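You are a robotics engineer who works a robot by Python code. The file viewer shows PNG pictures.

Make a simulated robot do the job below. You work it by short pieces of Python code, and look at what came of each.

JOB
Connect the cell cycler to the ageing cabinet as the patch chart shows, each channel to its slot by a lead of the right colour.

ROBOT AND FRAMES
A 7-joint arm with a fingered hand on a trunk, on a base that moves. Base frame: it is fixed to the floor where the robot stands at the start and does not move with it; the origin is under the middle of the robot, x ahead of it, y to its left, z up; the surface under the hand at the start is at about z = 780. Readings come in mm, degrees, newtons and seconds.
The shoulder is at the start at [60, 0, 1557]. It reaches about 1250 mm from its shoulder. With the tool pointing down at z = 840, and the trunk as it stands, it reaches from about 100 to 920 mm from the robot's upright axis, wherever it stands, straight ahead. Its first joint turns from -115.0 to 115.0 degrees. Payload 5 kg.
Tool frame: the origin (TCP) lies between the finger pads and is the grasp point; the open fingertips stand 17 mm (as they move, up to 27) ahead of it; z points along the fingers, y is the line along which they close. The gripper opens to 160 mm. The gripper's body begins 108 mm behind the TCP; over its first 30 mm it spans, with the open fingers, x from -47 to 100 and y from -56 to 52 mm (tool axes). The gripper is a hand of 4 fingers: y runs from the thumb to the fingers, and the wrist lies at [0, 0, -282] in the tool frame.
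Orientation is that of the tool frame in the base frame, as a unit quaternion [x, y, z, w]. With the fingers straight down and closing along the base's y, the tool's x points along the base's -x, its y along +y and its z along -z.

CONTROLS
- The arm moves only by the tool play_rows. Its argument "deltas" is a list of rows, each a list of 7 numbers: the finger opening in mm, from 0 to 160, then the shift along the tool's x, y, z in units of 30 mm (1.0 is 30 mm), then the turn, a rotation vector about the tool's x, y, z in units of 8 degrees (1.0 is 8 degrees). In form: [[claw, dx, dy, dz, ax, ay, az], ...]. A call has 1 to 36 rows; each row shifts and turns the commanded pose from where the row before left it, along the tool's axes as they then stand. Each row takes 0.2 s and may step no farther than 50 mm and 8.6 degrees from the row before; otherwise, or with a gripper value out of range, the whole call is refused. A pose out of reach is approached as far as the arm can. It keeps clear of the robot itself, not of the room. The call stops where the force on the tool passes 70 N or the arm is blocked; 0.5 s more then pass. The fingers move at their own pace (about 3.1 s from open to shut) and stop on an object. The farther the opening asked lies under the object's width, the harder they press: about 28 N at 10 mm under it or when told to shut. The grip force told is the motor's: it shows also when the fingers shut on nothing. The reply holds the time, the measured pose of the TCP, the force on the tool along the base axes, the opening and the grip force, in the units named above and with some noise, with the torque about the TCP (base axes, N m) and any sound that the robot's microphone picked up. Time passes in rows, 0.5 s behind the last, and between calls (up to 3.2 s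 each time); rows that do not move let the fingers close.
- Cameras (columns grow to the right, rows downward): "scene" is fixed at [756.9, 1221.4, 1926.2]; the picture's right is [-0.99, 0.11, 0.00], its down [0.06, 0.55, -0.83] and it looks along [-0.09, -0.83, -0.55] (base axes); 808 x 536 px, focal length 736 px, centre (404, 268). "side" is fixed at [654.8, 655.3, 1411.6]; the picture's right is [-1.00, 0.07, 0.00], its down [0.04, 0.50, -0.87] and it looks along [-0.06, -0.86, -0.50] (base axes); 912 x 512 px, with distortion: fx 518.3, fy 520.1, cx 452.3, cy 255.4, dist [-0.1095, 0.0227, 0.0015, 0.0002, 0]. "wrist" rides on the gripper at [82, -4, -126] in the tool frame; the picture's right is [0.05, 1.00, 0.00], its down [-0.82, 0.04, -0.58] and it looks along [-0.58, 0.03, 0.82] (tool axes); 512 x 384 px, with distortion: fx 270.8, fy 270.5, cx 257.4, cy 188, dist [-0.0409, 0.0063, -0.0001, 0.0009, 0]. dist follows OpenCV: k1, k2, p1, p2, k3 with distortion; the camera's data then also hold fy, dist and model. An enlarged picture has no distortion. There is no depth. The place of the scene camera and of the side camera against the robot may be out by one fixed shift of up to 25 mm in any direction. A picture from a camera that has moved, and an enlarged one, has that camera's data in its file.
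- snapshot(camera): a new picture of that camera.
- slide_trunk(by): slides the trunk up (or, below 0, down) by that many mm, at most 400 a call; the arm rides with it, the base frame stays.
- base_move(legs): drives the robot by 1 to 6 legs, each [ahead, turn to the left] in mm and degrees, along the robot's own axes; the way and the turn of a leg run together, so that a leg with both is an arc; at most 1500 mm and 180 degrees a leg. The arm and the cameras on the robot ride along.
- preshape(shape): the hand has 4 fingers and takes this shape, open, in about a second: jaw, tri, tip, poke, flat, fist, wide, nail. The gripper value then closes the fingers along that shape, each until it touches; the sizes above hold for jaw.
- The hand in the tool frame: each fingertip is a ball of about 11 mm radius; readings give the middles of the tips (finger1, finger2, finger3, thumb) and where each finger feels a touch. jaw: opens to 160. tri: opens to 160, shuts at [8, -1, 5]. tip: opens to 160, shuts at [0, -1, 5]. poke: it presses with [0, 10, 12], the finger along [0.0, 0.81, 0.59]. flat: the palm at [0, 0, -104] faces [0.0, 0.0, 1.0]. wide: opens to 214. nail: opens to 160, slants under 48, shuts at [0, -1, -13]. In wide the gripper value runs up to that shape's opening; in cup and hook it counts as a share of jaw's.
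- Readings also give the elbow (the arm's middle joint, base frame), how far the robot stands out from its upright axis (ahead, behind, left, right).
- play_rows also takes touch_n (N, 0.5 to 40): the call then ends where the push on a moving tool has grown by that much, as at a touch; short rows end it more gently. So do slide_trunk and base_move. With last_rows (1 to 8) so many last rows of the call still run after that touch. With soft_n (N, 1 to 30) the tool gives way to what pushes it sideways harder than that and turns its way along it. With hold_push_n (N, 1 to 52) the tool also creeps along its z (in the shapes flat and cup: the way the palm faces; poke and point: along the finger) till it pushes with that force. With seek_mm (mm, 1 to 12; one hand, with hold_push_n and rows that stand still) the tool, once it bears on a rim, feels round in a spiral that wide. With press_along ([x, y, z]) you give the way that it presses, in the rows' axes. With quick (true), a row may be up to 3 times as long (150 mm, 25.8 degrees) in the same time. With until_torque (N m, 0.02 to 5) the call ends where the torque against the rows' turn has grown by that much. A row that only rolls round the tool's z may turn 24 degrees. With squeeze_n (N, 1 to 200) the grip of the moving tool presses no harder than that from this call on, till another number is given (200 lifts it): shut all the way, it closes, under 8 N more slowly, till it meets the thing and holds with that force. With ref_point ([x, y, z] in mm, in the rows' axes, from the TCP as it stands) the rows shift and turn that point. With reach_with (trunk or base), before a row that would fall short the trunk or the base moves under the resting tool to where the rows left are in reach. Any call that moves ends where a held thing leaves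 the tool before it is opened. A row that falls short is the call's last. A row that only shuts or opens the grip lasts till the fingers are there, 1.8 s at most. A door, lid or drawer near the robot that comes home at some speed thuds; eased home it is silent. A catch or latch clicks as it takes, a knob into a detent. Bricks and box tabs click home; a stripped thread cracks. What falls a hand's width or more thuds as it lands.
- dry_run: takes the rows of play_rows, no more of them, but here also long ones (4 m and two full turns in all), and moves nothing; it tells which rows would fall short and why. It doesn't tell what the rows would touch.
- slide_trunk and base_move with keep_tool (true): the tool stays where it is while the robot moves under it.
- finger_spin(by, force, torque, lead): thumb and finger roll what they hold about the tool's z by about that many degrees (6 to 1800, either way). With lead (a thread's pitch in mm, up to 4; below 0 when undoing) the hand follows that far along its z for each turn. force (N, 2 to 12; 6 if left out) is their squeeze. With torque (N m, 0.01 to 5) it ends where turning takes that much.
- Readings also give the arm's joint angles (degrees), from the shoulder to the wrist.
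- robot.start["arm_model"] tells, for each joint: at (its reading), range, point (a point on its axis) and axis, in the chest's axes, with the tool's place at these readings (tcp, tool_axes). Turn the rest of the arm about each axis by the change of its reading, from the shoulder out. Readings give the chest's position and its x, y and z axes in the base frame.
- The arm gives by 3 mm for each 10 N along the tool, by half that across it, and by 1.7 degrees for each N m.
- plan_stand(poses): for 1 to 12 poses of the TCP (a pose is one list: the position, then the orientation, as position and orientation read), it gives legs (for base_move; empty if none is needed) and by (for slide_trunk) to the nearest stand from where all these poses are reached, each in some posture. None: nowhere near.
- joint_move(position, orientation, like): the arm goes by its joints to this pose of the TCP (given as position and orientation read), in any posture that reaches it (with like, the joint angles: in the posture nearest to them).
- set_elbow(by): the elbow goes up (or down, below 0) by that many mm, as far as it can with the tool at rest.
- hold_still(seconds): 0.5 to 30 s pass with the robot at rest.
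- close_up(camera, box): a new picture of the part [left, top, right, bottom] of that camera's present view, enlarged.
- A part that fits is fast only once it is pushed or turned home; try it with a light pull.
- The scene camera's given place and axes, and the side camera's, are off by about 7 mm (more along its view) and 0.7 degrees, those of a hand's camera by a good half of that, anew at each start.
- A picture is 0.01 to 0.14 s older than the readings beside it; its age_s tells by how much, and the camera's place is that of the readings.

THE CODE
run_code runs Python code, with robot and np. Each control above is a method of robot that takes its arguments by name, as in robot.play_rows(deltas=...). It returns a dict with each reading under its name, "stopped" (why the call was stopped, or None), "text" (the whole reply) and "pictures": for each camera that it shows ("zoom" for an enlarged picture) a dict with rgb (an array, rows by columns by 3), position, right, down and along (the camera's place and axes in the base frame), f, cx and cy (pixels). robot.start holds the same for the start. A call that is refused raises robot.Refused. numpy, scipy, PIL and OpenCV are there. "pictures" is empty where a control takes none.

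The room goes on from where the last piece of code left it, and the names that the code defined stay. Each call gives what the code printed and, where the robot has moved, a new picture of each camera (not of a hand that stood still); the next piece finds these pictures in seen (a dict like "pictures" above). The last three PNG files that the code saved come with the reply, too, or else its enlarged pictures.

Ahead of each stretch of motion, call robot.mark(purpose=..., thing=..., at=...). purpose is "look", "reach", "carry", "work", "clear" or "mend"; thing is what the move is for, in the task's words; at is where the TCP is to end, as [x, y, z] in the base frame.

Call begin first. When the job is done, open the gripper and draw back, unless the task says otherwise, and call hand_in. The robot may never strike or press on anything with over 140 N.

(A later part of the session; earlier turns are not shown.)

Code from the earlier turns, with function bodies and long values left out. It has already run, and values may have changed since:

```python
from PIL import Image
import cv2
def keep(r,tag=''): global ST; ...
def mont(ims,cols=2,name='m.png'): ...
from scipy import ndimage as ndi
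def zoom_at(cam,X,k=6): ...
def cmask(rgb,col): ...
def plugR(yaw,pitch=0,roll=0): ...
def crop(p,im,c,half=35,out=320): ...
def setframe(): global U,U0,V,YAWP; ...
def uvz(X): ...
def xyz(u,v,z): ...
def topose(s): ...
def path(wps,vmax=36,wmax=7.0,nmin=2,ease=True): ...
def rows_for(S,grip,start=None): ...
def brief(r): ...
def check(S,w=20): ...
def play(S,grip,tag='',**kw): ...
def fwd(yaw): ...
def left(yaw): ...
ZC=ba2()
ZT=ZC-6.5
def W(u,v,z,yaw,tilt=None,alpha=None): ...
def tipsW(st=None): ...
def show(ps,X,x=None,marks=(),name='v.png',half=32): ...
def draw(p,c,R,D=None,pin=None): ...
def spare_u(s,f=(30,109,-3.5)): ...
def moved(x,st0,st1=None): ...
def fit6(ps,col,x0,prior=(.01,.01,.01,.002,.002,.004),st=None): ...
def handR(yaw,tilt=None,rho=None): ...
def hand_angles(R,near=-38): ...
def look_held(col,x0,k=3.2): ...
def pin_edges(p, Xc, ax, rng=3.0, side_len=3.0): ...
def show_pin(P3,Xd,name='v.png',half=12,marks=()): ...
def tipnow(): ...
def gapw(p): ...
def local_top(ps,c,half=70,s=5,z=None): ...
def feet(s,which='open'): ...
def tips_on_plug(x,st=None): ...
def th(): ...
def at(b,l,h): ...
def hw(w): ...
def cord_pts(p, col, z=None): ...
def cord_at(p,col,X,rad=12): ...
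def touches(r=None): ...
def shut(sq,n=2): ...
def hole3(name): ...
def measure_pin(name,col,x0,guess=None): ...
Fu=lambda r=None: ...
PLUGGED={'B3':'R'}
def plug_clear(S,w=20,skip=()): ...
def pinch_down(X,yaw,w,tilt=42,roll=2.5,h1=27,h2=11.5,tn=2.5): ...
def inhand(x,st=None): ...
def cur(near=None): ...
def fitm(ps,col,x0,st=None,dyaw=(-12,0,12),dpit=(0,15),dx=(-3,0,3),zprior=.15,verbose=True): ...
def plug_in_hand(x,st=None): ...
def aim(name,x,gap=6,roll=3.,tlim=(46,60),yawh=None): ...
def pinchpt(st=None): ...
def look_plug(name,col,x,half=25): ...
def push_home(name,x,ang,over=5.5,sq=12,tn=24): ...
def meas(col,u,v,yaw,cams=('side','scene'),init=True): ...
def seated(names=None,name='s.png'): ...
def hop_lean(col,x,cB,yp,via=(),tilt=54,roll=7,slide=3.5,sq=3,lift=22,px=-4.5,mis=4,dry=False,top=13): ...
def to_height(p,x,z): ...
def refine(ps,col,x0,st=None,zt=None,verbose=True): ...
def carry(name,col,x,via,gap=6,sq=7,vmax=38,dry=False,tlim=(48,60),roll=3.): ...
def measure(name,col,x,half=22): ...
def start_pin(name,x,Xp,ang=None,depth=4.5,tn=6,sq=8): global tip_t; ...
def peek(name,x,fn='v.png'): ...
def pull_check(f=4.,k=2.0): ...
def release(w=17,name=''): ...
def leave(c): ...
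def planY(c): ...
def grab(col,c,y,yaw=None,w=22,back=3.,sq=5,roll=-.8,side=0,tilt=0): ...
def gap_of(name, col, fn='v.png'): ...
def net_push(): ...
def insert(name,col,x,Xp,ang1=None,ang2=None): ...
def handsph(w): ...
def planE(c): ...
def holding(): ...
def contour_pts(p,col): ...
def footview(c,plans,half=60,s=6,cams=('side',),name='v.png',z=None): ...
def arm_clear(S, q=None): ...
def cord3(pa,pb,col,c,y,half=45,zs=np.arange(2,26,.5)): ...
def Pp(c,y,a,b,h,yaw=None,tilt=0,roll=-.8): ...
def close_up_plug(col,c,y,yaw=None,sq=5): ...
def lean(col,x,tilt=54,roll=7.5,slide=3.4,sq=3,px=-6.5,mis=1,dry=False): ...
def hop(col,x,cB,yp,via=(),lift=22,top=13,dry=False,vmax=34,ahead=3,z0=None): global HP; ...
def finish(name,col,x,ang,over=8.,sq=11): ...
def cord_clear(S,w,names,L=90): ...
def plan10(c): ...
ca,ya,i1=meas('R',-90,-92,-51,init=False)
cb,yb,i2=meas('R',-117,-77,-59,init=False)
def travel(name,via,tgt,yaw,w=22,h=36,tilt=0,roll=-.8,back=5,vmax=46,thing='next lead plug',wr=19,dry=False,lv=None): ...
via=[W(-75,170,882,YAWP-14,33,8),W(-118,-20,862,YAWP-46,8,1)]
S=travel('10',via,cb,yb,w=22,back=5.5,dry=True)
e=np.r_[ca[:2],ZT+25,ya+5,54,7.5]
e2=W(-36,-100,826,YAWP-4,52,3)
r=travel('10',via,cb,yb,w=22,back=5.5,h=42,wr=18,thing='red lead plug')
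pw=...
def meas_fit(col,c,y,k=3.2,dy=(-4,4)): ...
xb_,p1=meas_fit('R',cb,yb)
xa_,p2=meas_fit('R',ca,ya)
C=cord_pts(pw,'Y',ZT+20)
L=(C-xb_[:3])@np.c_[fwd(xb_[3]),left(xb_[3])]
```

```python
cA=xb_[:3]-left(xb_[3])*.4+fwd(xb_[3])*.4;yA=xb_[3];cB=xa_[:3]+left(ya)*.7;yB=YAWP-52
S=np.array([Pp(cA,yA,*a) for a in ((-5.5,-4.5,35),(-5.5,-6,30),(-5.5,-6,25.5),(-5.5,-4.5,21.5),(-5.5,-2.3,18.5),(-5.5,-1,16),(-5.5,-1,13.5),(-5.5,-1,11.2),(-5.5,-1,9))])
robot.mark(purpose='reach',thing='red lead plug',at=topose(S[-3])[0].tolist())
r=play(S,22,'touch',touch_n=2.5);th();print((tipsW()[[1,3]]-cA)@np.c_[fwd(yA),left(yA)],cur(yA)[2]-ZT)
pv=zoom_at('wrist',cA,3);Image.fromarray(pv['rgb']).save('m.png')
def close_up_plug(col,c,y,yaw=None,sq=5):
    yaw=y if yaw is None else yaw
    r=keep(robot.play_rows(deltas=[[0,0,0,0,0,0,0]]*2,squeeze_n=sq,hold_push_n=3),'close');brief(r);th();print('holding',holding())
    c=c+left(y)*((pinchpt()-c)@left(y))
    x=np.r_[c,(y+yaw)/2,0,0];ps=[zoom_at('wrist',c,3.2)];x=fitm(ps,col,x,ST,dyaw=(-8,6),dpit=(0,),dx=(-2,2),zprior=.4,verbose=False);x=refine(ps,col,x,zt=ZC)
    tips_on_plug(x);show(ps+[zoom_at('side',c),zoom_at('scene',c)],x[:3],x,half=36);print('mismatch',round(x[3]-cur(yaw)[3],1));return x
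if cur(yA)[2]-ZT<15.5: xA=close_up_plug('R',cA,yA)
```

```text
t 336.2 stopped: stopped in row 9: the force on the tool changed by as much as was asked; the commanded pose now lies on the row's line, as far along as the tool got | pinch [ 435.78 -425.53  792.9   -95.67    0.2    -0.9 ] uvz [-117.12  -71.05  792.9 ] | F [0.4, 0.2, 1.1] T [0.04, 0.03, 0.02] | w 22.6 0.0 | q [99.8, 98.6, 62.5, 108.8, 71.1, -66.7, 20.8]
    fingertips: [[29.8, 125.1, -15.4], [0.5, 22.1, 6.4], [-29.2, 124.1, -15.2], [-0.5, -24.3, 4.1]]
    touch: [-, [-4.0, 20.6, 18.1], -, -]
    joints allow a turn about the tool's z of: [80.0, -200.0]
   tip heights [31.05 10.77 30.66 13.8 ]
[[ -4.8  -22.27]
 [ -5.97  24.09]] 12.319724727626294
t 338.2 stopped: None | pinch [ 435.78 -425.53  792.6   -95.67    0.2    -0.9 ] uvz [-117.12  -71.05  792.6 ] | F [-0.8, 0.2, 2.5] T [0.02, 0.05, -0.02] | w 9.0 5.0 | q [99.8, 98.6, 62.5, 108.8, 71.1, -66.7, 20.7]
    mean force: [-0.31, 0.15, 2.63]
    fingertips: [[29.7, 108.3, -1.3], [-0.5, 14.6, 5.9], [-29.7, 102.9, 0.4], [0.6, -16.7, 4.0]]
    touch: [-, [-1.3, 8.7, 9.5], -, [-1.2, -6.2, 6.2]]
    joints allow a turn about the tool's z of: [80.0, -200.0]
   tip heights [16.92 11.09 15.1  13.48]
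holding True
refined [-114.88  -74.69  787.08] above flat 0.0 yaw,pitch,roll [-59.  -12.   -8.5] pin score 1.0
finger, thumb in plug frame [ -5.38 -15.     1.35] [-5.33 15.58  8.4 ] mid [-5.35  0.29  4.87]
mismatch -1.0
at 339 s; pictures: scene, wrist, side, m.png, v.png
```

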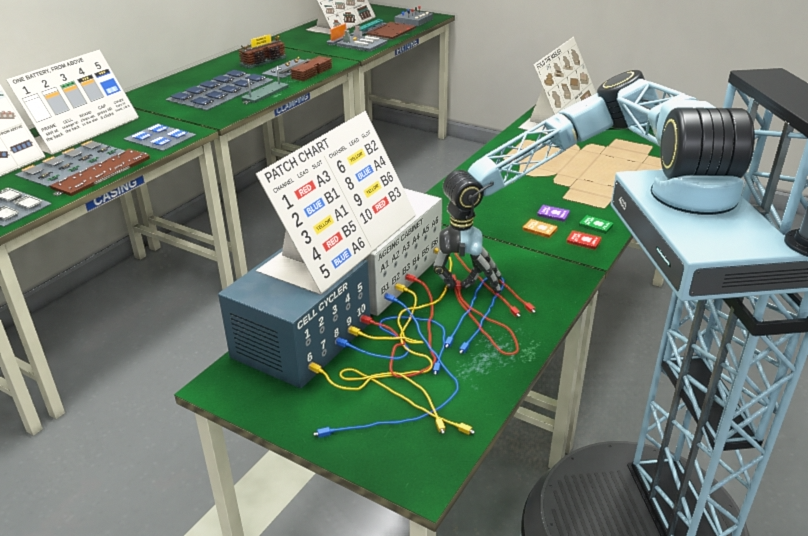

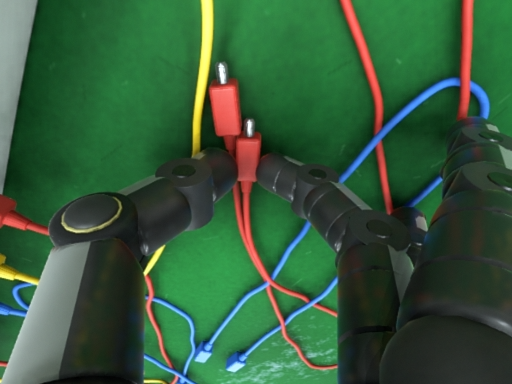

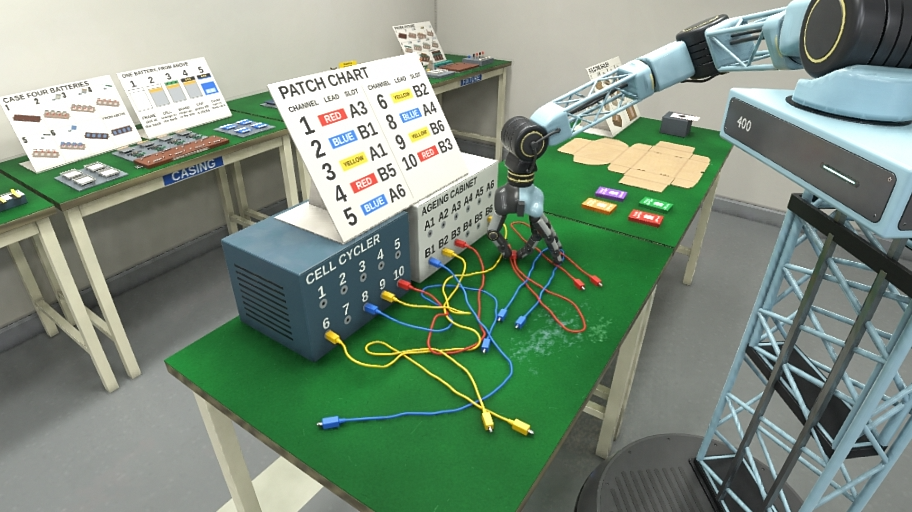

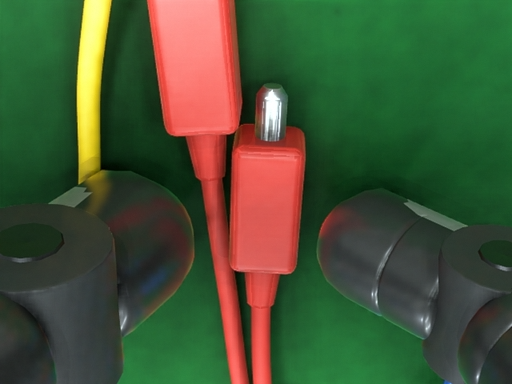

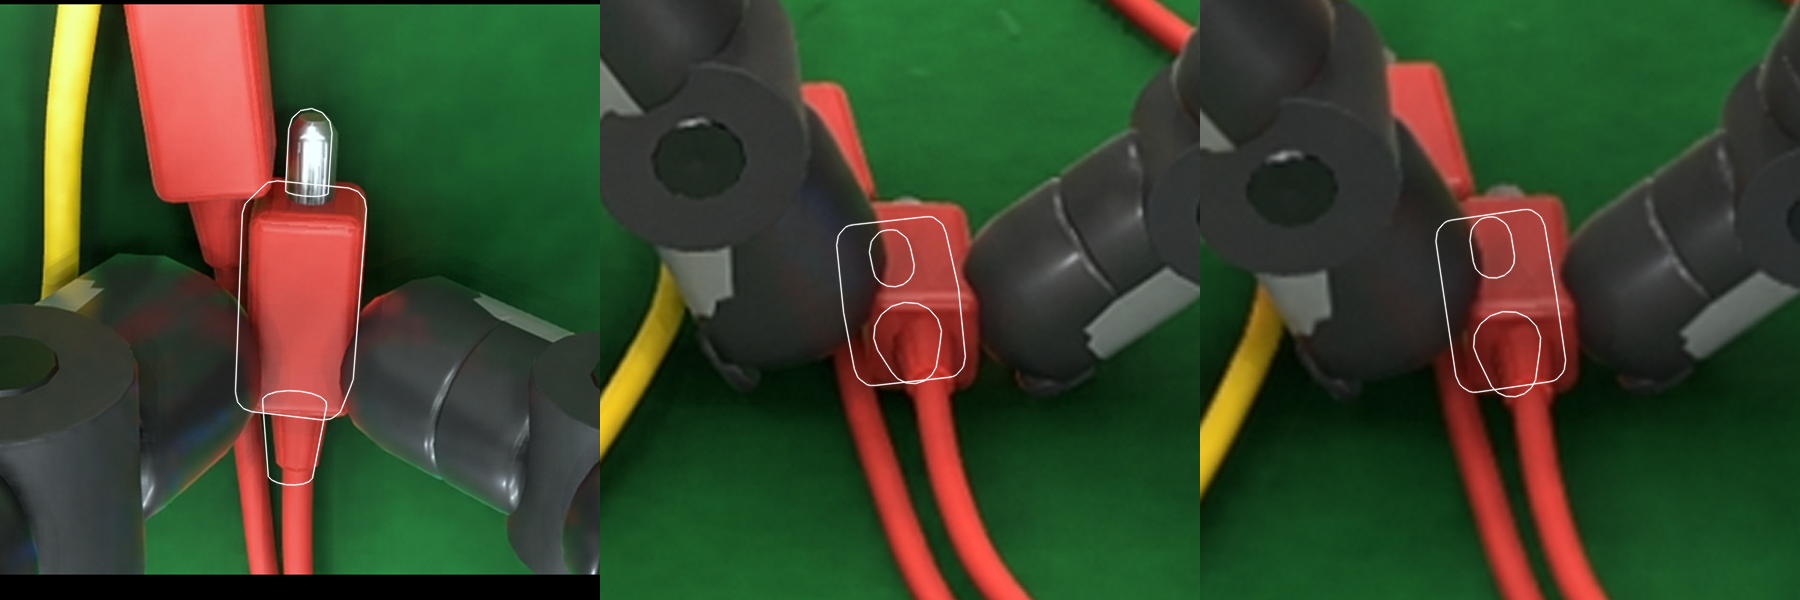

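```python
xA[4:]=0;xA[:3]-=left(xA[3])*.5
c=cur(xA[3]);v1=c.copy();v1[2]+=19;v1[:3]+=fwd(yA)*12+left(yA)*3
x=hop('R',xA,cB,YAWP-54,via=[v1],vmax=16)
```

```text
rows 6 clear [16.54 41.54  4.06] plugged 47.0
t 340.1 stopped: None | pinch [ 444.09 -456.8   804.9   -90.81    0.      0.16] uvz [-91.45 -90.76 804.9 ] | F [0.2, -0.6, 2.0] T [-0.02, -0.03, 0.01] | w 9.0 5.1 | q [98.6, 96.9, 63.9, 104.7, 75.7, -67.0, 11.4]
    fingertips: [[29.6, 101.7, 2.2], [-0.5, 14.6, 5.9], [-30.1, 101.3, 2.2], [-1.2, -16.0, 4.8]]
    touch: [-, [0.1, 6.6, 6.3], -, [0.0, -5.6, 4.4]]
    joints allow a turn about the tool's z of: [110.0, -180.0]
   tip heights [27.61 23.66 27.61 24.67]
refined [-87.45 -94.11 800.28] above flat 13.2 yaw,pitch,roll [-52.6   0.9  -4.2] pin score 1.0
finger, thumb in plug frame [ -5.68 -16.     2.87] [-6.06 14.45  6.15] mid [-5.87 -0.77  4.51]
off the support (along, left) [0.1 0.3] z err -1.0
at 340 s; pictures: scene, wrist, side, v.png
```

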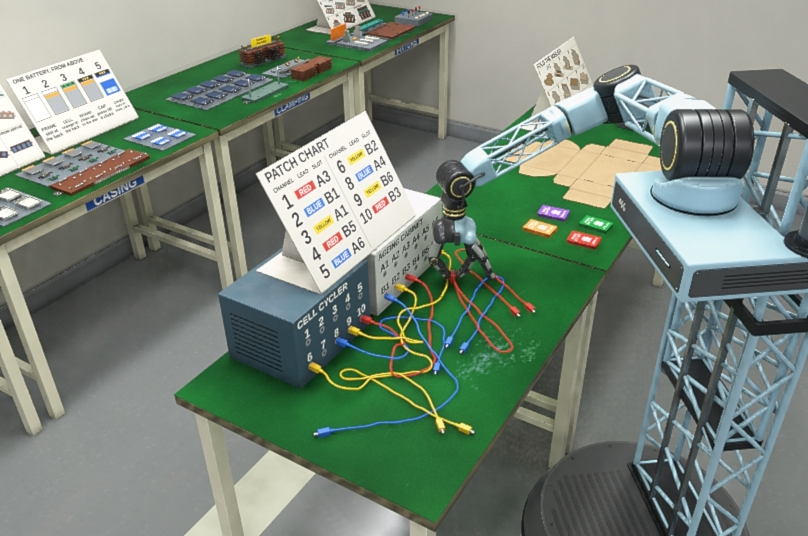

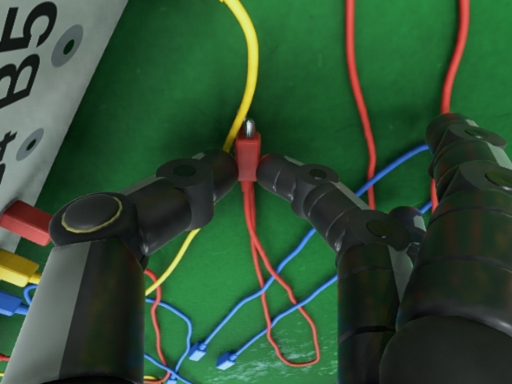

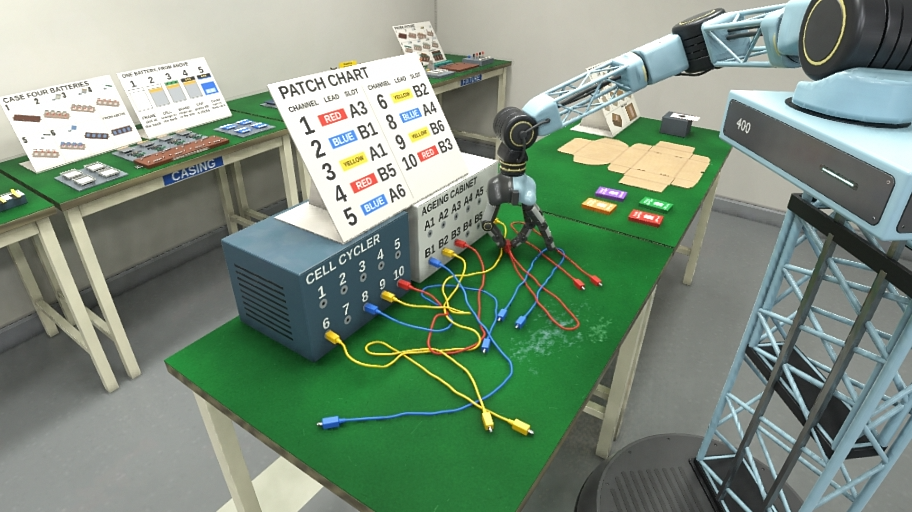

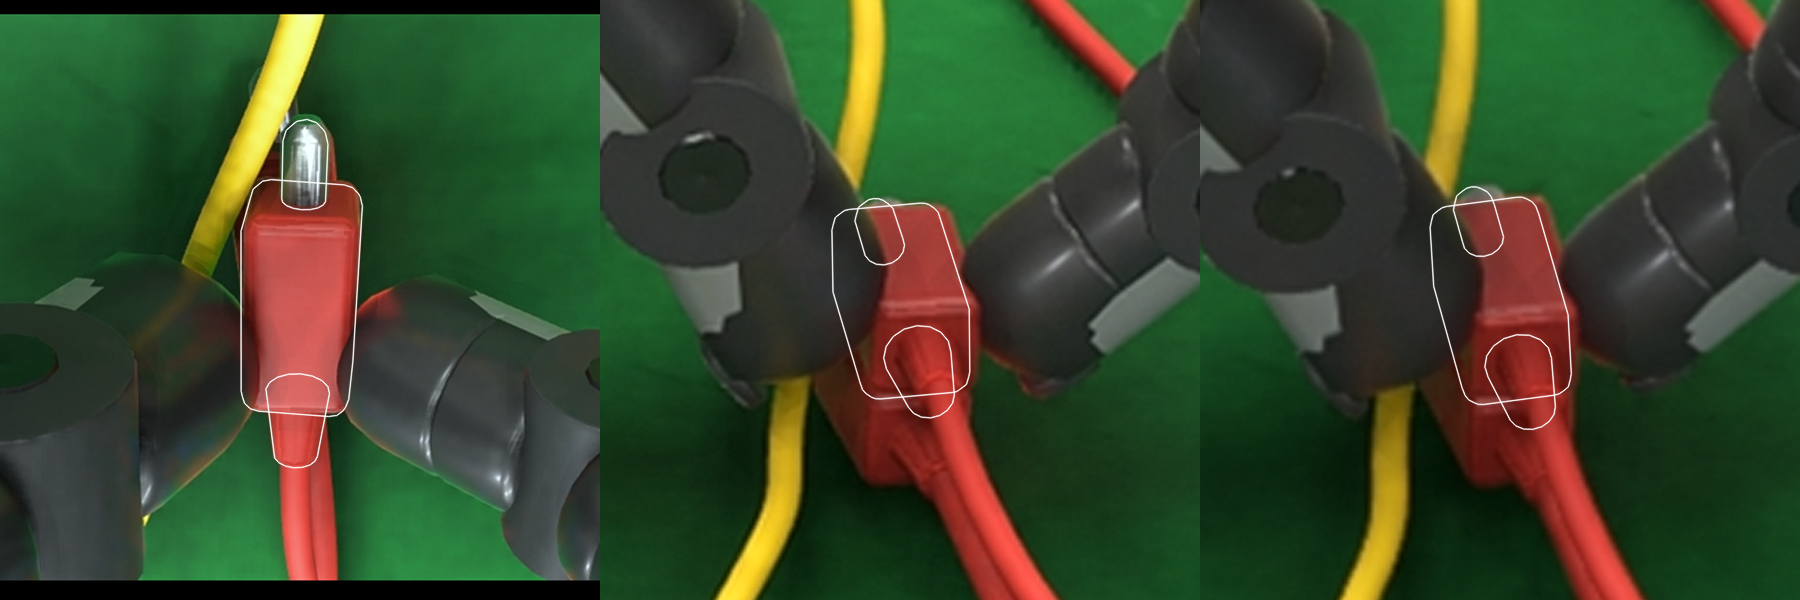

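```python
x[4:]=0;HP['z']=cur()[2]
x=lean('R',x,px=-7,mis=2,roll=7.5,slide=2.3)
```

```text
clear [28.03 52.02  1.48] plugged 22.0
t 342.0 stopped: None | pinch [ 443.66 -454.99  802.47  -91.98   53.99    7.46] uvz [-92.89 -89.58 802.47] | F [0.2, -0.6, -0.5] T [-0.03, -0.01, 0.01] | w 6.9 3.0 | q [75.8, 98.2, 45.3, 111.3, 33.6, -101.1, 53.6]
    fingertips: [[31.1, 108.9, -2.5], [-0.1, 12.4, 4.0], [-30.0, 110.1, -3.4], [0.5, -14.3, 4.6]]
    touch: [-, [-0.3, 6.9, 5.3], -, [-0.2, -5.6, 3.9]]
    joints allow a turn about the tool's z of: [50.0, -360.0]
   tip heights [65.45 24.12 17.13 20.78]
holding True
refined [-87.77 -94.31 800.28] above flat 13.2 yaw,pitch,roll [-51.7   5.6  -3.4] pin score 1.0
finger, thumb in plug frame [ -8.   -13.53   4.43] [-6.28 13.05  2.48] mid [-7.14 -0.24  3.45]
mismatch 2.6
at 342 s; pictures: scene, wrist, side, v.png
```

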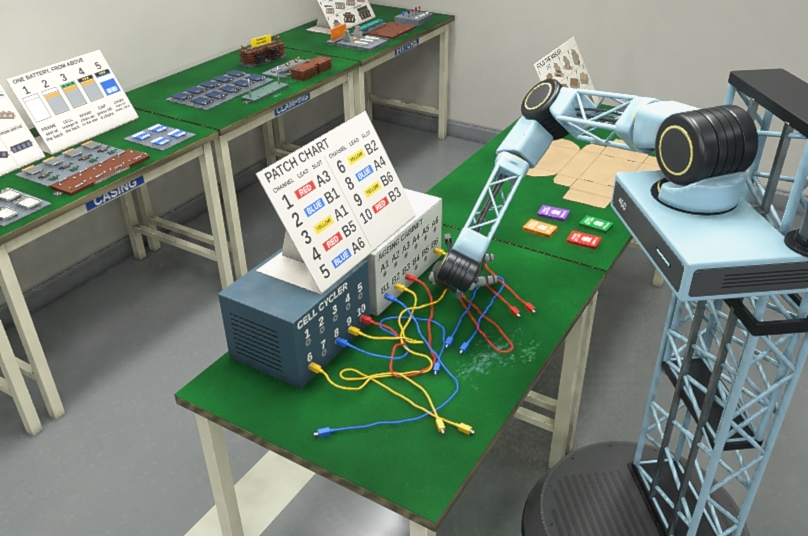

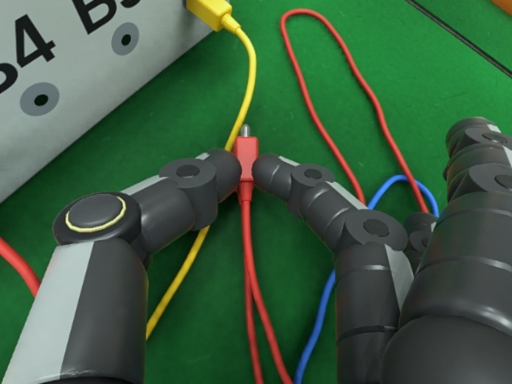

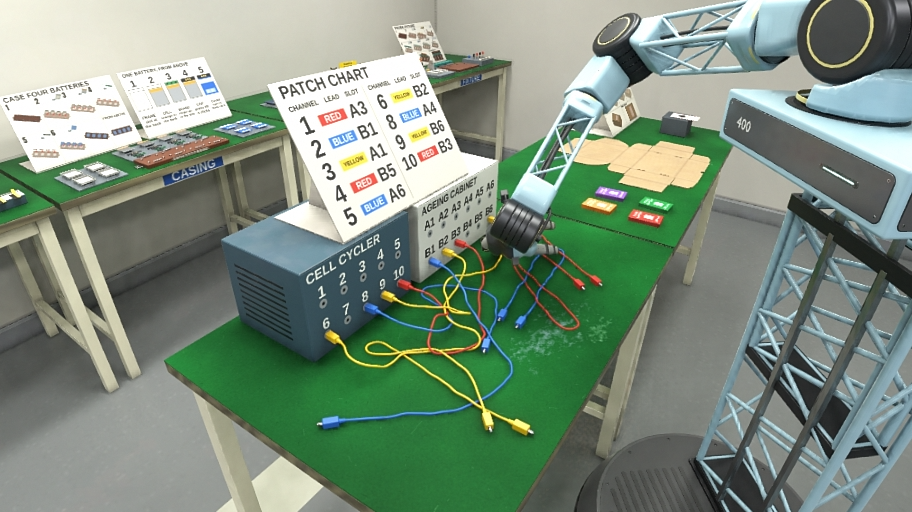

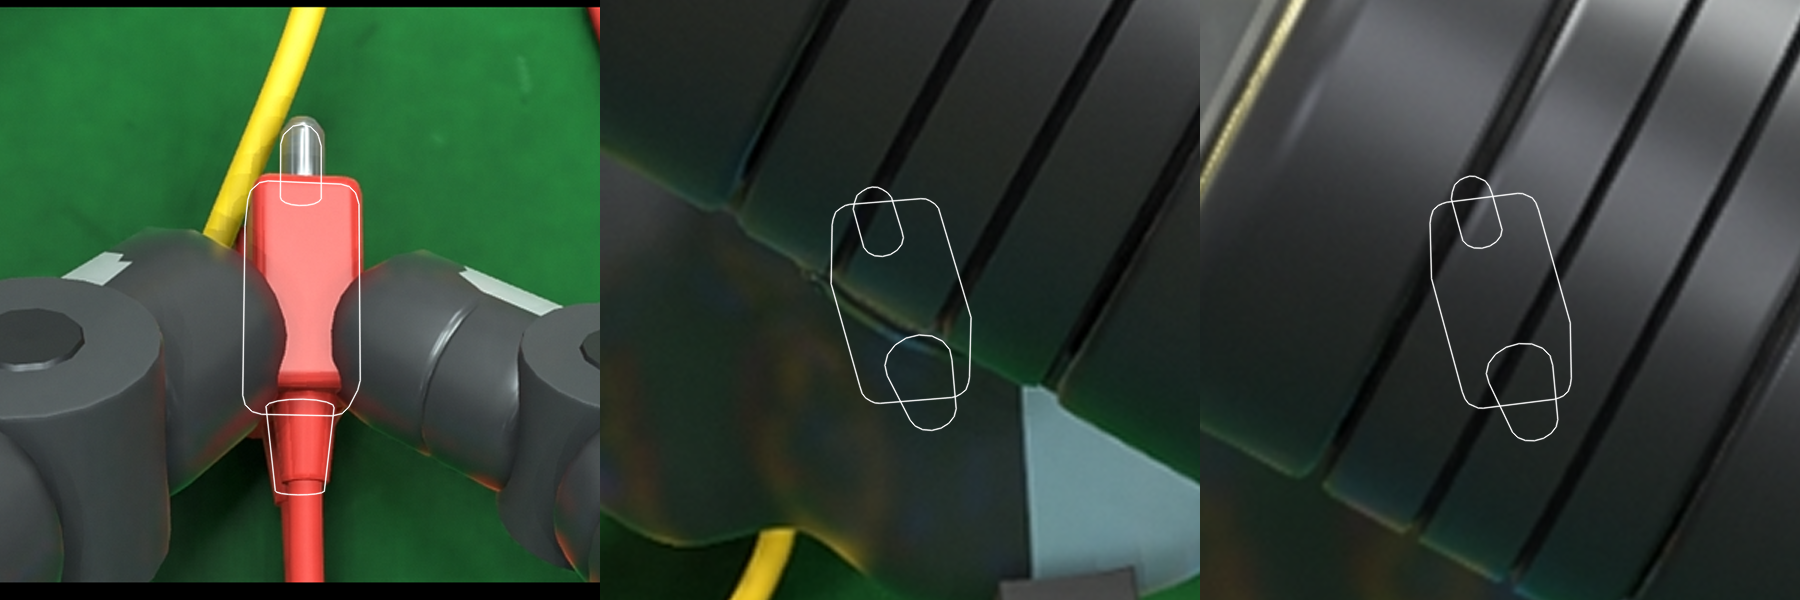

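```python
x[:3]+=fwd(x[3])*.8;x[5]=0
via=[W(-97,-88,843,YAWP-48,53,7.5),W(-78,-98,846,YAWP-18,51,6)]
x,Xp=carry('B5','R',x,via,gap=6.5,roll=4)
```

```text
aim: tilt 48.0 hand yaw -3.1 plug yaw -1.3 pitch -0.2 pinch [ -36.5 -100.4  825.3]
10 [20.61 75.41 19.76] plugged 16.0
t 344.4 stopped: None | pinch [ 483.26 -499.82  824.63  -40.95   48.04    3.98] uvz [ -34.16 -100.91  824.63] | F [0.8, -0.8, -0.1] T [-0.02, 0.02, -0.03] | w 5.3 7.3 | q [84.2, 80.5, 30.1, 119.3, -2.3, -56.6, 42.0]
    fingertips: [[29.5, 95.3, 4.2], [0.2, 11.9, 5.8], [-29.6, 95.7, 4.6], [0.5, -14.3, 4.6]]
    touch: [-, [-0.4, 6.5, 4.6], -, [0.2, -5.8, 3.9]]
    joints allow a turn about the tool's z of: [60.0, -280.0]
holding True F uvz [ 1.12 -0.15 -0.1 ]
pin centre - hole [-8.02 -1.04  1.8 ] yaw,pitch [-0.6  1.7] dt -2.0 each [-1.6 -2.2] [25. 44.] [40, 50] view off [0.2 0.5 0.1]
finger, thumb in plug frame [ -6.05 -12.27   1.98] [-5.53 13.92  0.75] mid [-5.79  0.82  1.36]
at 344 s; pictures: scene, wrist, side, v.png
```

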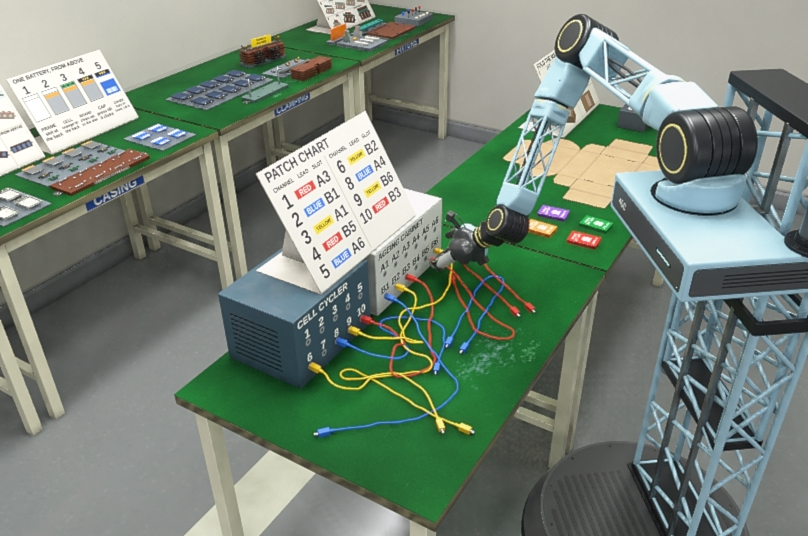

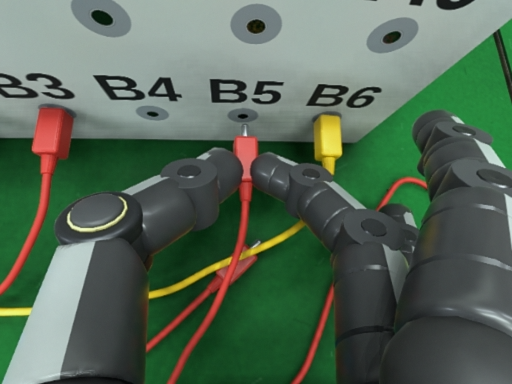

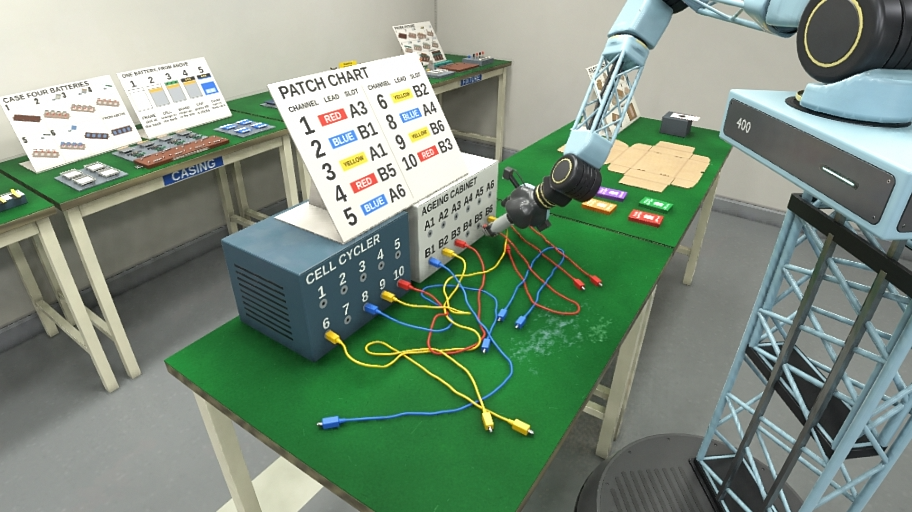

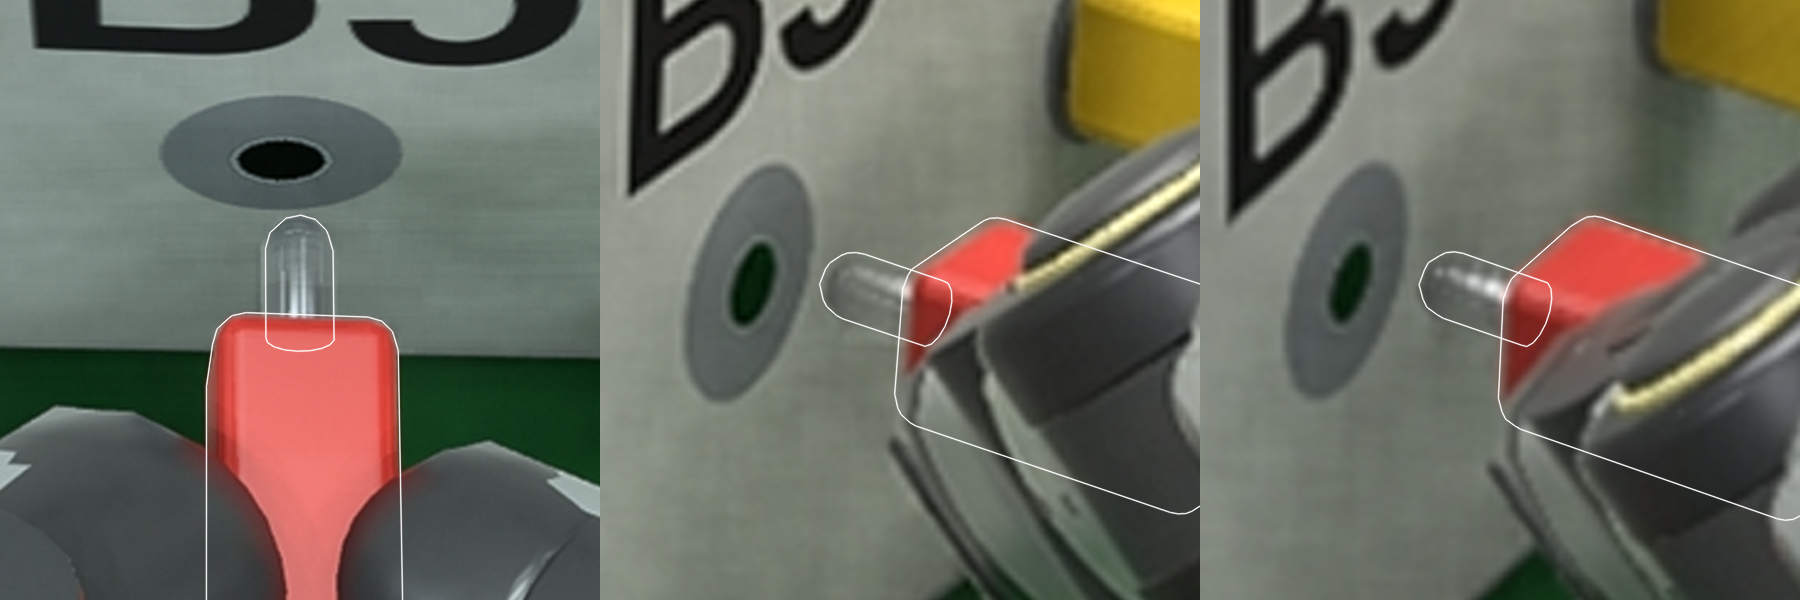

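```python
x,ok=insert('B5','R',x,Xp,[YAWP-4,47.5,4],[YAWP-4.5,47.5,4]);print(ok,PLUGGED,uvz(pinchpt()))
```

```text
t 345.1 stopped: None | pinch [ 486.72 -499.8   823.79  -41.28   47.38    3.81] uvz [-31.43 -98.79 823.79] | F [-0.4, 0.2, 0.7] T [0.02, 0.02, 0.01] | w 5.3 7.2 | q [83.6, 80.3, 30.4, 118.9, -0.8, -55.9, 41.9]
    fingertips: [[29.5, 95.3, 4.2], [0.2, 11.9, 5.8], [-29.6, 95.7, 4.6], [0.5, -14.3, 4.6]]
    touch: [-, [0.3, 6.9, 4.2], -, [-0.3, -6.2, 4.0]]
    joints allow a turn about the tool's z of: [60.0, -280.0]
tip-hole [-2.69  0.87  0.71]
t 346.3 stopped: None | pinch [ 490.48 -502.94  823.79  -41.9    47.43    4.05] uvz [-26.53 -98.98 823.79] | F [-2.8, 2.8, -0.2] T [-0.03, 0.03, -0.02] | w 4.7 8.0 | q [83.2, 80.4, 30.4, 118.2, -0.3, -55.9, 41.9]
    fingertips: [[29.4, 94.0, 4.9], [-0.1, 10.5, 4.8], [-29.6, 95.7, 4.6], [0.5, -14.3, 4.6]]
    touch: [-, [-0.4, 7.2, 5.0], -, [0.4, -6.4, 4.0]]
    joints allow a turn about the tool's z of: [60.0, -280.0]
F uvz [-3.93  0.51 -0.2 ] tip-hole (rigid) [2.2  0.37 0.73] spare u -2.8
side [ 0.   -0.74  0.24] go 14.4
t 347.8 stopped: None | pinch [ 496.96 -509.56  824.29  -42.52   47.4     3.94] uvz [ -17.36 -100.28  824.29] | F [-13.2, 11.4, 0.2] T [0.02, -0.09, -0.38] | w 5.1 11.3 | q [82.5, 80.3, 30.8, 117.1, 1.0, -55.1, 42.0]
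    fingertips: [[30.2, 97.8, 3.2], [-0.1, 10.5, 4.8], [-29.6, 95.7, 4.6], [0.6, -12.6, 3.3]]
    touch: [[35.1, 93.1, 8.5], [-0.3, 7.4, 5.2], -, [-0.8, -6.0, 4.0]]
    joints allow a turn about the tool's z of: [70.0, -280.0]
    heard: snap
F uvz [-17.41   0.97   0.2 ]
net 13.7
t 348.6 stopped: None | pinch [ 495.5  -508.17  825.12  -42.12   47.88    4.06] uvz [ -19.37 -100.06  825.12] | F [4.6, -3.0, -0.1] T [-0.05, -0.01, -0.02] | w 3.9 10.3 | q [83.4, 80.8, 31.1, 117.5, 0.1, -55.8, 41.2]
    fingertips: [[30.2, 96.4, 4.2], [-0.3, 11.2, 6.4], [-29.6, 95.7, 4.6], [0.2, -13.9, 4.2]]
    touch: [[35.5, 92.6, 10.5], [-0.3, 5.4, 5.6], -, [-0.5, -7.1, 3.1]]
    joints allow a turn about the tool's z of: [60.0, -280.0]
pull 12.0 F uvz [ 5.47  0.43 -0.1 ] hand moved [-2.   0.2  0.8] k 1.9
True {'B3': 'R', '10': 'R', 'B2': 'Y', '6': 'Y', 'B6': 'Y', '9': 'Y', '8': 'B', 'B1': 'B', 'B5': 'R'} [-19.23 -98.73 824.92]
at 349 s; pictures: scene, wrist, side, m.png, v.png
```

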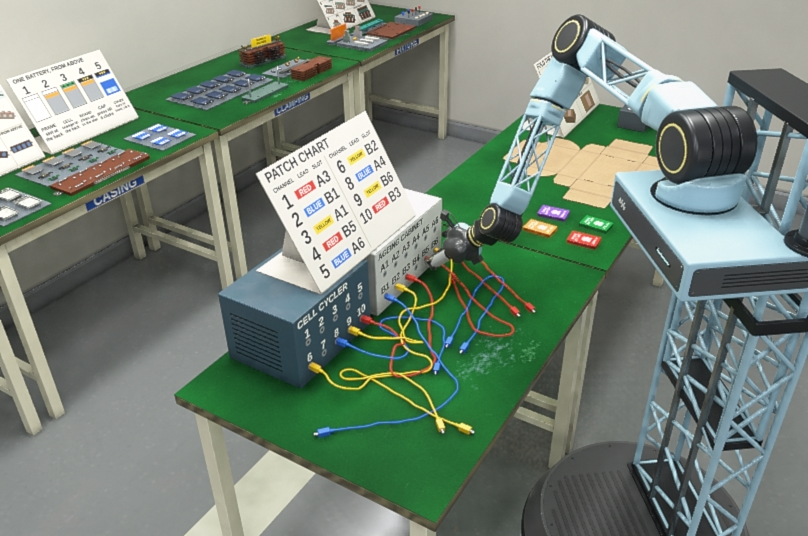

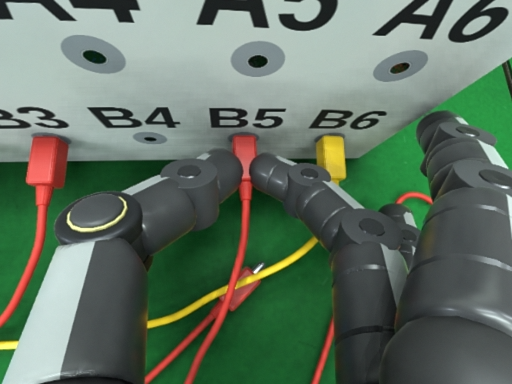

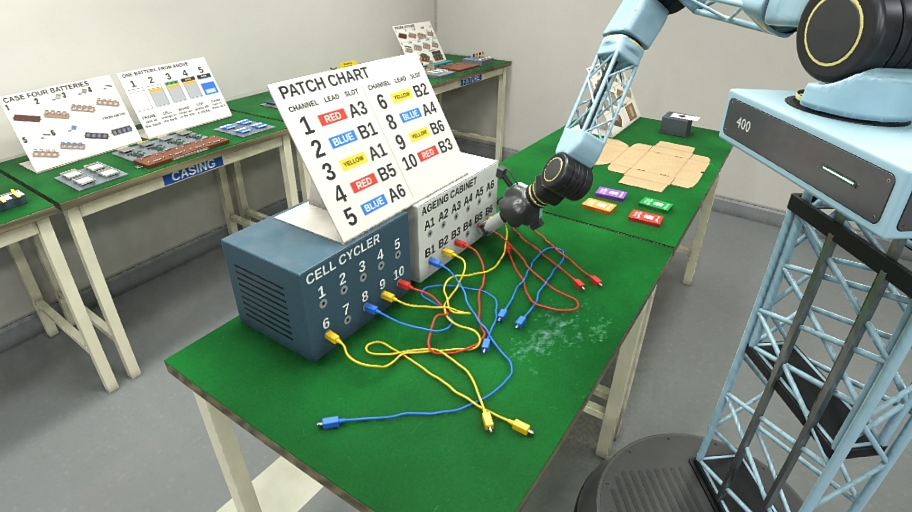

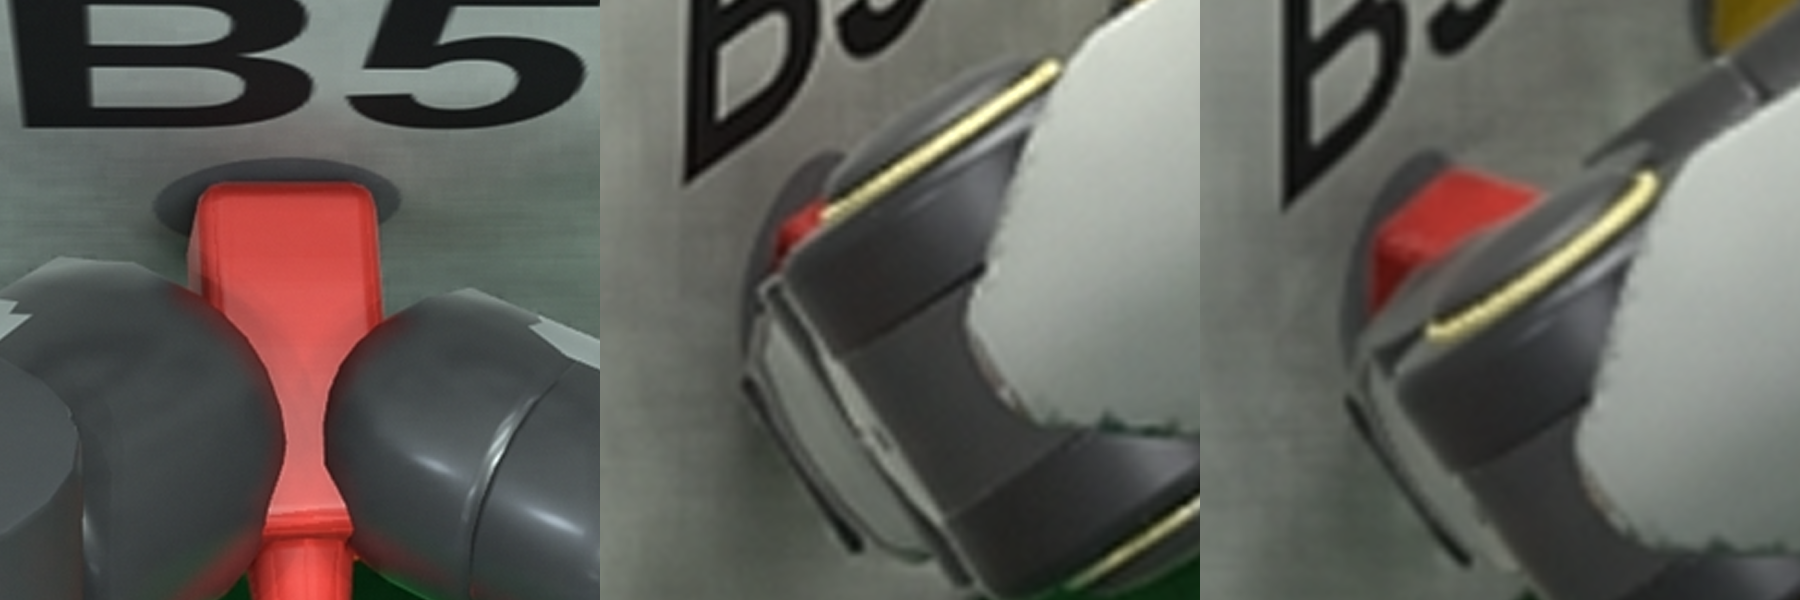

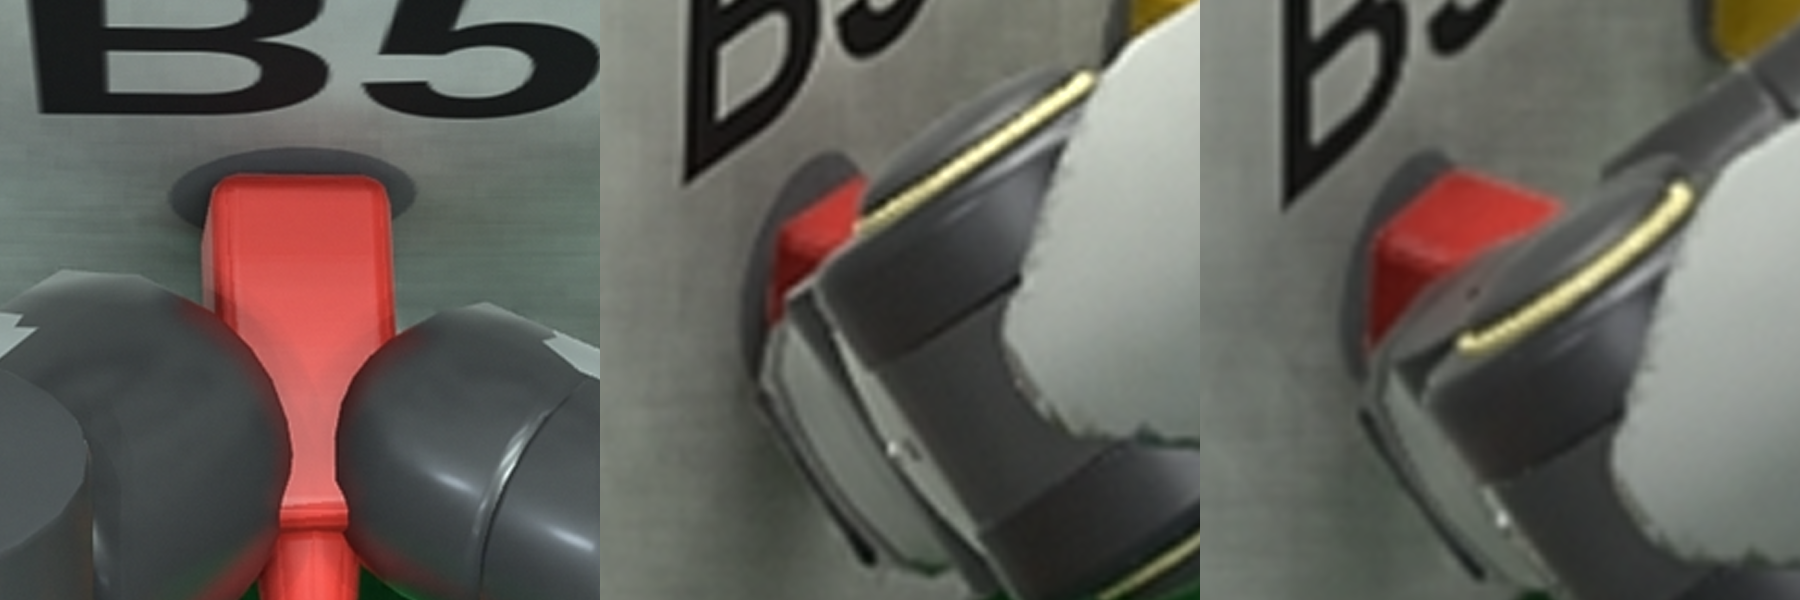

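```python
c0=xyz(-90,-92,ZC);y0=YAWP-52
pw=zoom_at('wrist',c0,2.4);pS=zoom_at('side',c0,6);pC_=zoom_at('scene',c0,6)
mont([cv2.resize(p['rgb'],(720,480)) for p in (pw,pS)],2,'m.png')
def cordpts2(p,col):
    m=cmask(p['rgb'],col)>0;dt=ndi.distance_transform_edt(m);sm=ndi.gaussian_filter(dt,1)
    rid=m&(dt>1.2)&(((sm>=np.roll(sm,1,0))&(sm>=np.roll(sm,-1,0))&(np.abs(np.roll(sm,2,0)+np.roll(sm,-2,0)-2*sm)>.8))|((sm>=np.roll(sm,1,1))&(sm>=np.roll(sm,-1,1))&(np.abs(np.roll(sm,2,1)+np.roll(sm,-2,1)-2*sm)>.8)))
    y,x=np.nonzero(rid);return np.c_[x,y].astype(float)
for col in 'YR':
    o=cord3(pw,pS,col,c0,y0,half=70,zs=np.arange(1,45,.5));print(col);print(o[(o[:,3]<.8)].round(0).tolist())
```

```text
Y
[[-65.0, -4.0, 4.0, 0.0, 12.0], [-59.0, -4.0, 4.0, 0.0, 17.0], [-50.0, -3.0, 5.0, 0.0, 14.0], [-49.0, 23.0, 10.0, 1.0, 3.0], [-46.0, -3.0, 4.0, 0.0, 15.0], [-44.0, -3.0, 5.0, 0.0, 14.0], [-44.0, 18.0, 14.0, 1.0, 4.0], [-42.0, 18.0, 14.0, 0.0, 4.0], [-41.0, -14.0, 22.0, 0.0, 4.0], [-39.0, -3.0, 6.0, 0.0, 17.0], [-39.0, 2.0, 42.0, 0.0, 14.0], [-38.0, 3.0, 42.0, 0.0, 14.0], [-37.0, -12.0, 23.0, 0.0, 5.0], [-37.0, 15.0, 15.0, 1.0, 4.0], [-36.0, -11.0, 24.0, 0.0, 6.0], [-31.0, -9.0, 24.0, 0.0, 7.0], [-30.0, -2.0, 6.0, 0.0, 19.0], [-30.0, 13.0, 16.0, 0.0, 7.0], [-27.0, 12.0, 14.0, 0.0, 9.0], [-26.0, -2.0, 7.0, 0.0, 17.0], [-24.0, 11.0, 12.0, 0.0, 10.0], [-23.0, 3.0, 38.0, 0.0, 20.0], [-22.0, -2.0, 8.0, 0.0, 19.0], [-22.0, -6.0, 26.0, 0.0, 6.0], [-21.0, -6.0, 26.0, 0.0, 6.0], [-21.0, -1.0, 8.0, 0.0, 16.0], [-20.0, -6.0, 26.0, 0.0, 7.0], [-20.0, 3.0, 36.0, 0.0, 16.0], [-19.0, -1.0, 8.0, 0.0, 14.0], [-17.0, 12.0, 28.0, 0.0, 10.0], [-14.0, 11.0, 26.0, 0.0, 12.0], [-12.0, -2.0, 28.0, 0.0, 4.0], [-12.0, 8.0, 8.0, 0.0, 11.0], [-6.0, 8.0, 22.0, 0.0, 8.0], [10.0, 11.0, 34.0, 0.0, 4.0], [11.0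, 12.0, 34.0, 0.0, 4.0], [16.0, 16.0, 36.0, 0.0, 4.0], [17.0, 17.0, 36.0, 1.0, 3.0], [19.0, 0.0, 25.0, 0.0, 13.0], [19.0, 18.0, 37.0, 0.0, 4.0], [20.0, -69.0, 3.0, 0.0, 6.0], [20.0, 19.0, 37.0, 0.0, 3.0], [22.0, 20.0, 38.0, 0.0, 4.0], [24.0, -66.0, 4.0, 0.0, 5.0], [25.0, 22.0, 38.0, 0.0, 4.0], [25.0, -66.0, 3.0, 1.0, 4.0], [27.0, 25.0, 38.0, 0.0, 3.0], [27.0, -64.0, 4.0, 0.0, 5.0], [28.0, -2.0, 27.0, 0.0, 16.0], [28.0, -64.0, 3.0, 0.0, 5.0], [30.0, 27.0, 40.0, 0.0, 3.0], [30.0, -3.0, 28.0, 0.0, 22.0], [32.0, 30.0, 40.0, 0.0, 4.0], [33.0, -4.0, 30.0, 0.0, 28.0], [34.0, -60.0, 4.0, 1.0, 6.0], [36.0, -4.0, 30.0, 0.0, 40.0], [52.0, -5.0, 36.0, 0.0, 45.0], [60.0, -9.0, 16.0, 0.0, 39.0]]
R
[[-62.0, -4.0, 4.0, 0.0, 14.0], [-61.0, -4.0, 4.0, 0.0, 15.0], [-53.0, -4.0, 5.0, 0.0, 16.0], [-52.0, -3.0, 5.0, 0.0, 14.0], [-48.0, -4.0, 4.0, 0.0, 13.0], [-47.0, -3.0, 6.0, 0.0, 13.0], [-43.0, -14.0, 23.0, 0.0, 4.0], [-43.0, 3.0, 44.0, 0.0, 16.0], [-43.0, -3.0, 6.0, 0.0, 15.0], [-42.0, -15.0, 22.0, 0.0, 5.0], [-39.0, -13.0, 22.0, 0.0, 4.0], [-38.0, 3.0, 42.0, 0.0, 14.0], [-37.0, -12.0, 23.0, 1.0, 4.0], [-36.0, -11.0, 24.0, 0.0, 5.0], [-35.0, -3.0, 6.0, 0.0, 20.0], [-33.0, -2.0, 7.0, 0.0, 20.0], [-32.0, -10.0, 24.0, 0.0, 5.0], [-30.0, -2.0, 6.0, 0.0, 18.0], [-29.0, -9.0, 24.0, 1.0, 6.0], [-29.0, 2.0, 38.0, 0.0, 16.0], [-29.0, -2.0, 6.0, 0.0, 18.0], [-29.0, -8.0, 25.0, 0.0, 5.0], [-26.0, 2.0, 36.0, 0.0, 18.0], [-26.0, -7.0, 26.0, 0.0, 5.0], [-23.0, -2.0, 6.0, 0.0, 20.0], [-23.0, -6.0, 26.0, 0.0, 5.0], [-22.0, -1.0, 8.0, 0.0, 20.0], [-20.0, 3.0, 36.0, 0.0, 16.0], [-19.0, -5.0, 28.0, 1.0, 7.0], [-19.0, -1.0, 8.0, 0.0, 14.0], [-17.0, -4.0, 27.0, 0.0, 5.0], [-15.0, -4.0, 28.0, 0.0, 6.0], [-12.0, -2.0, 28.0, 0.0, 3.0], [-5.0, -3.0, 24.0, 0.0, 6.0], [2.0, 6.0, 32.0, 1.0, 5.0], [3.0, 7.0, 32.0, 1.0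, 4.0], [8.0, 9.0, 34.0, 0.0, 11.0], [12.0, 13.0, 34.0, 0.0, 3.0], [12.0, 6.0, 14.0, 0.0, 12.0], [13.0, -4.0, 12.0, 0.0, 8.0], [14.0, 7.0, 29.0, 1.0, 8.0], [14.0, -3.0, 20.0, 0.0, 7.0], [15.0, 14.0, 36.0, 1.0, 3.0], [15.0, 5.0, 12.0, 0.0, 14.0], [16.0, -3.0, 18.0, 0.0, 8.0], [17.0, 16.0, 36.0, 0.0, 4.0], [19.0, -69.0, 3.0, 0.0, 6.0], [19.0, 18.0, 36.0, 0.0, 3.0], [22.0, 20.0, 38.0, 0.0, 4.0], [22.0, -68.0, 3.0, 0.0, 5.0], [24.0, 22.0, 38.0, 0.0, 3.0], [25.0, -66.0, 3.0, 0.0, 6.0], [26.0, 23.0, 38.0, 0.0, 4.0], [28.0, -64.0, 3.0, 0.0, 6.0], [28.0, 25.0, 39.0, 1.0, 3.0], [30.0, 27.0, 39.0, 0.0, 4.0], [31.0, -62.0, 4.0, 0.0, 5.0], [32.0, 29.0, 40.0, 0.0, 4.0]]
at 349 s; pictures: m.png
```

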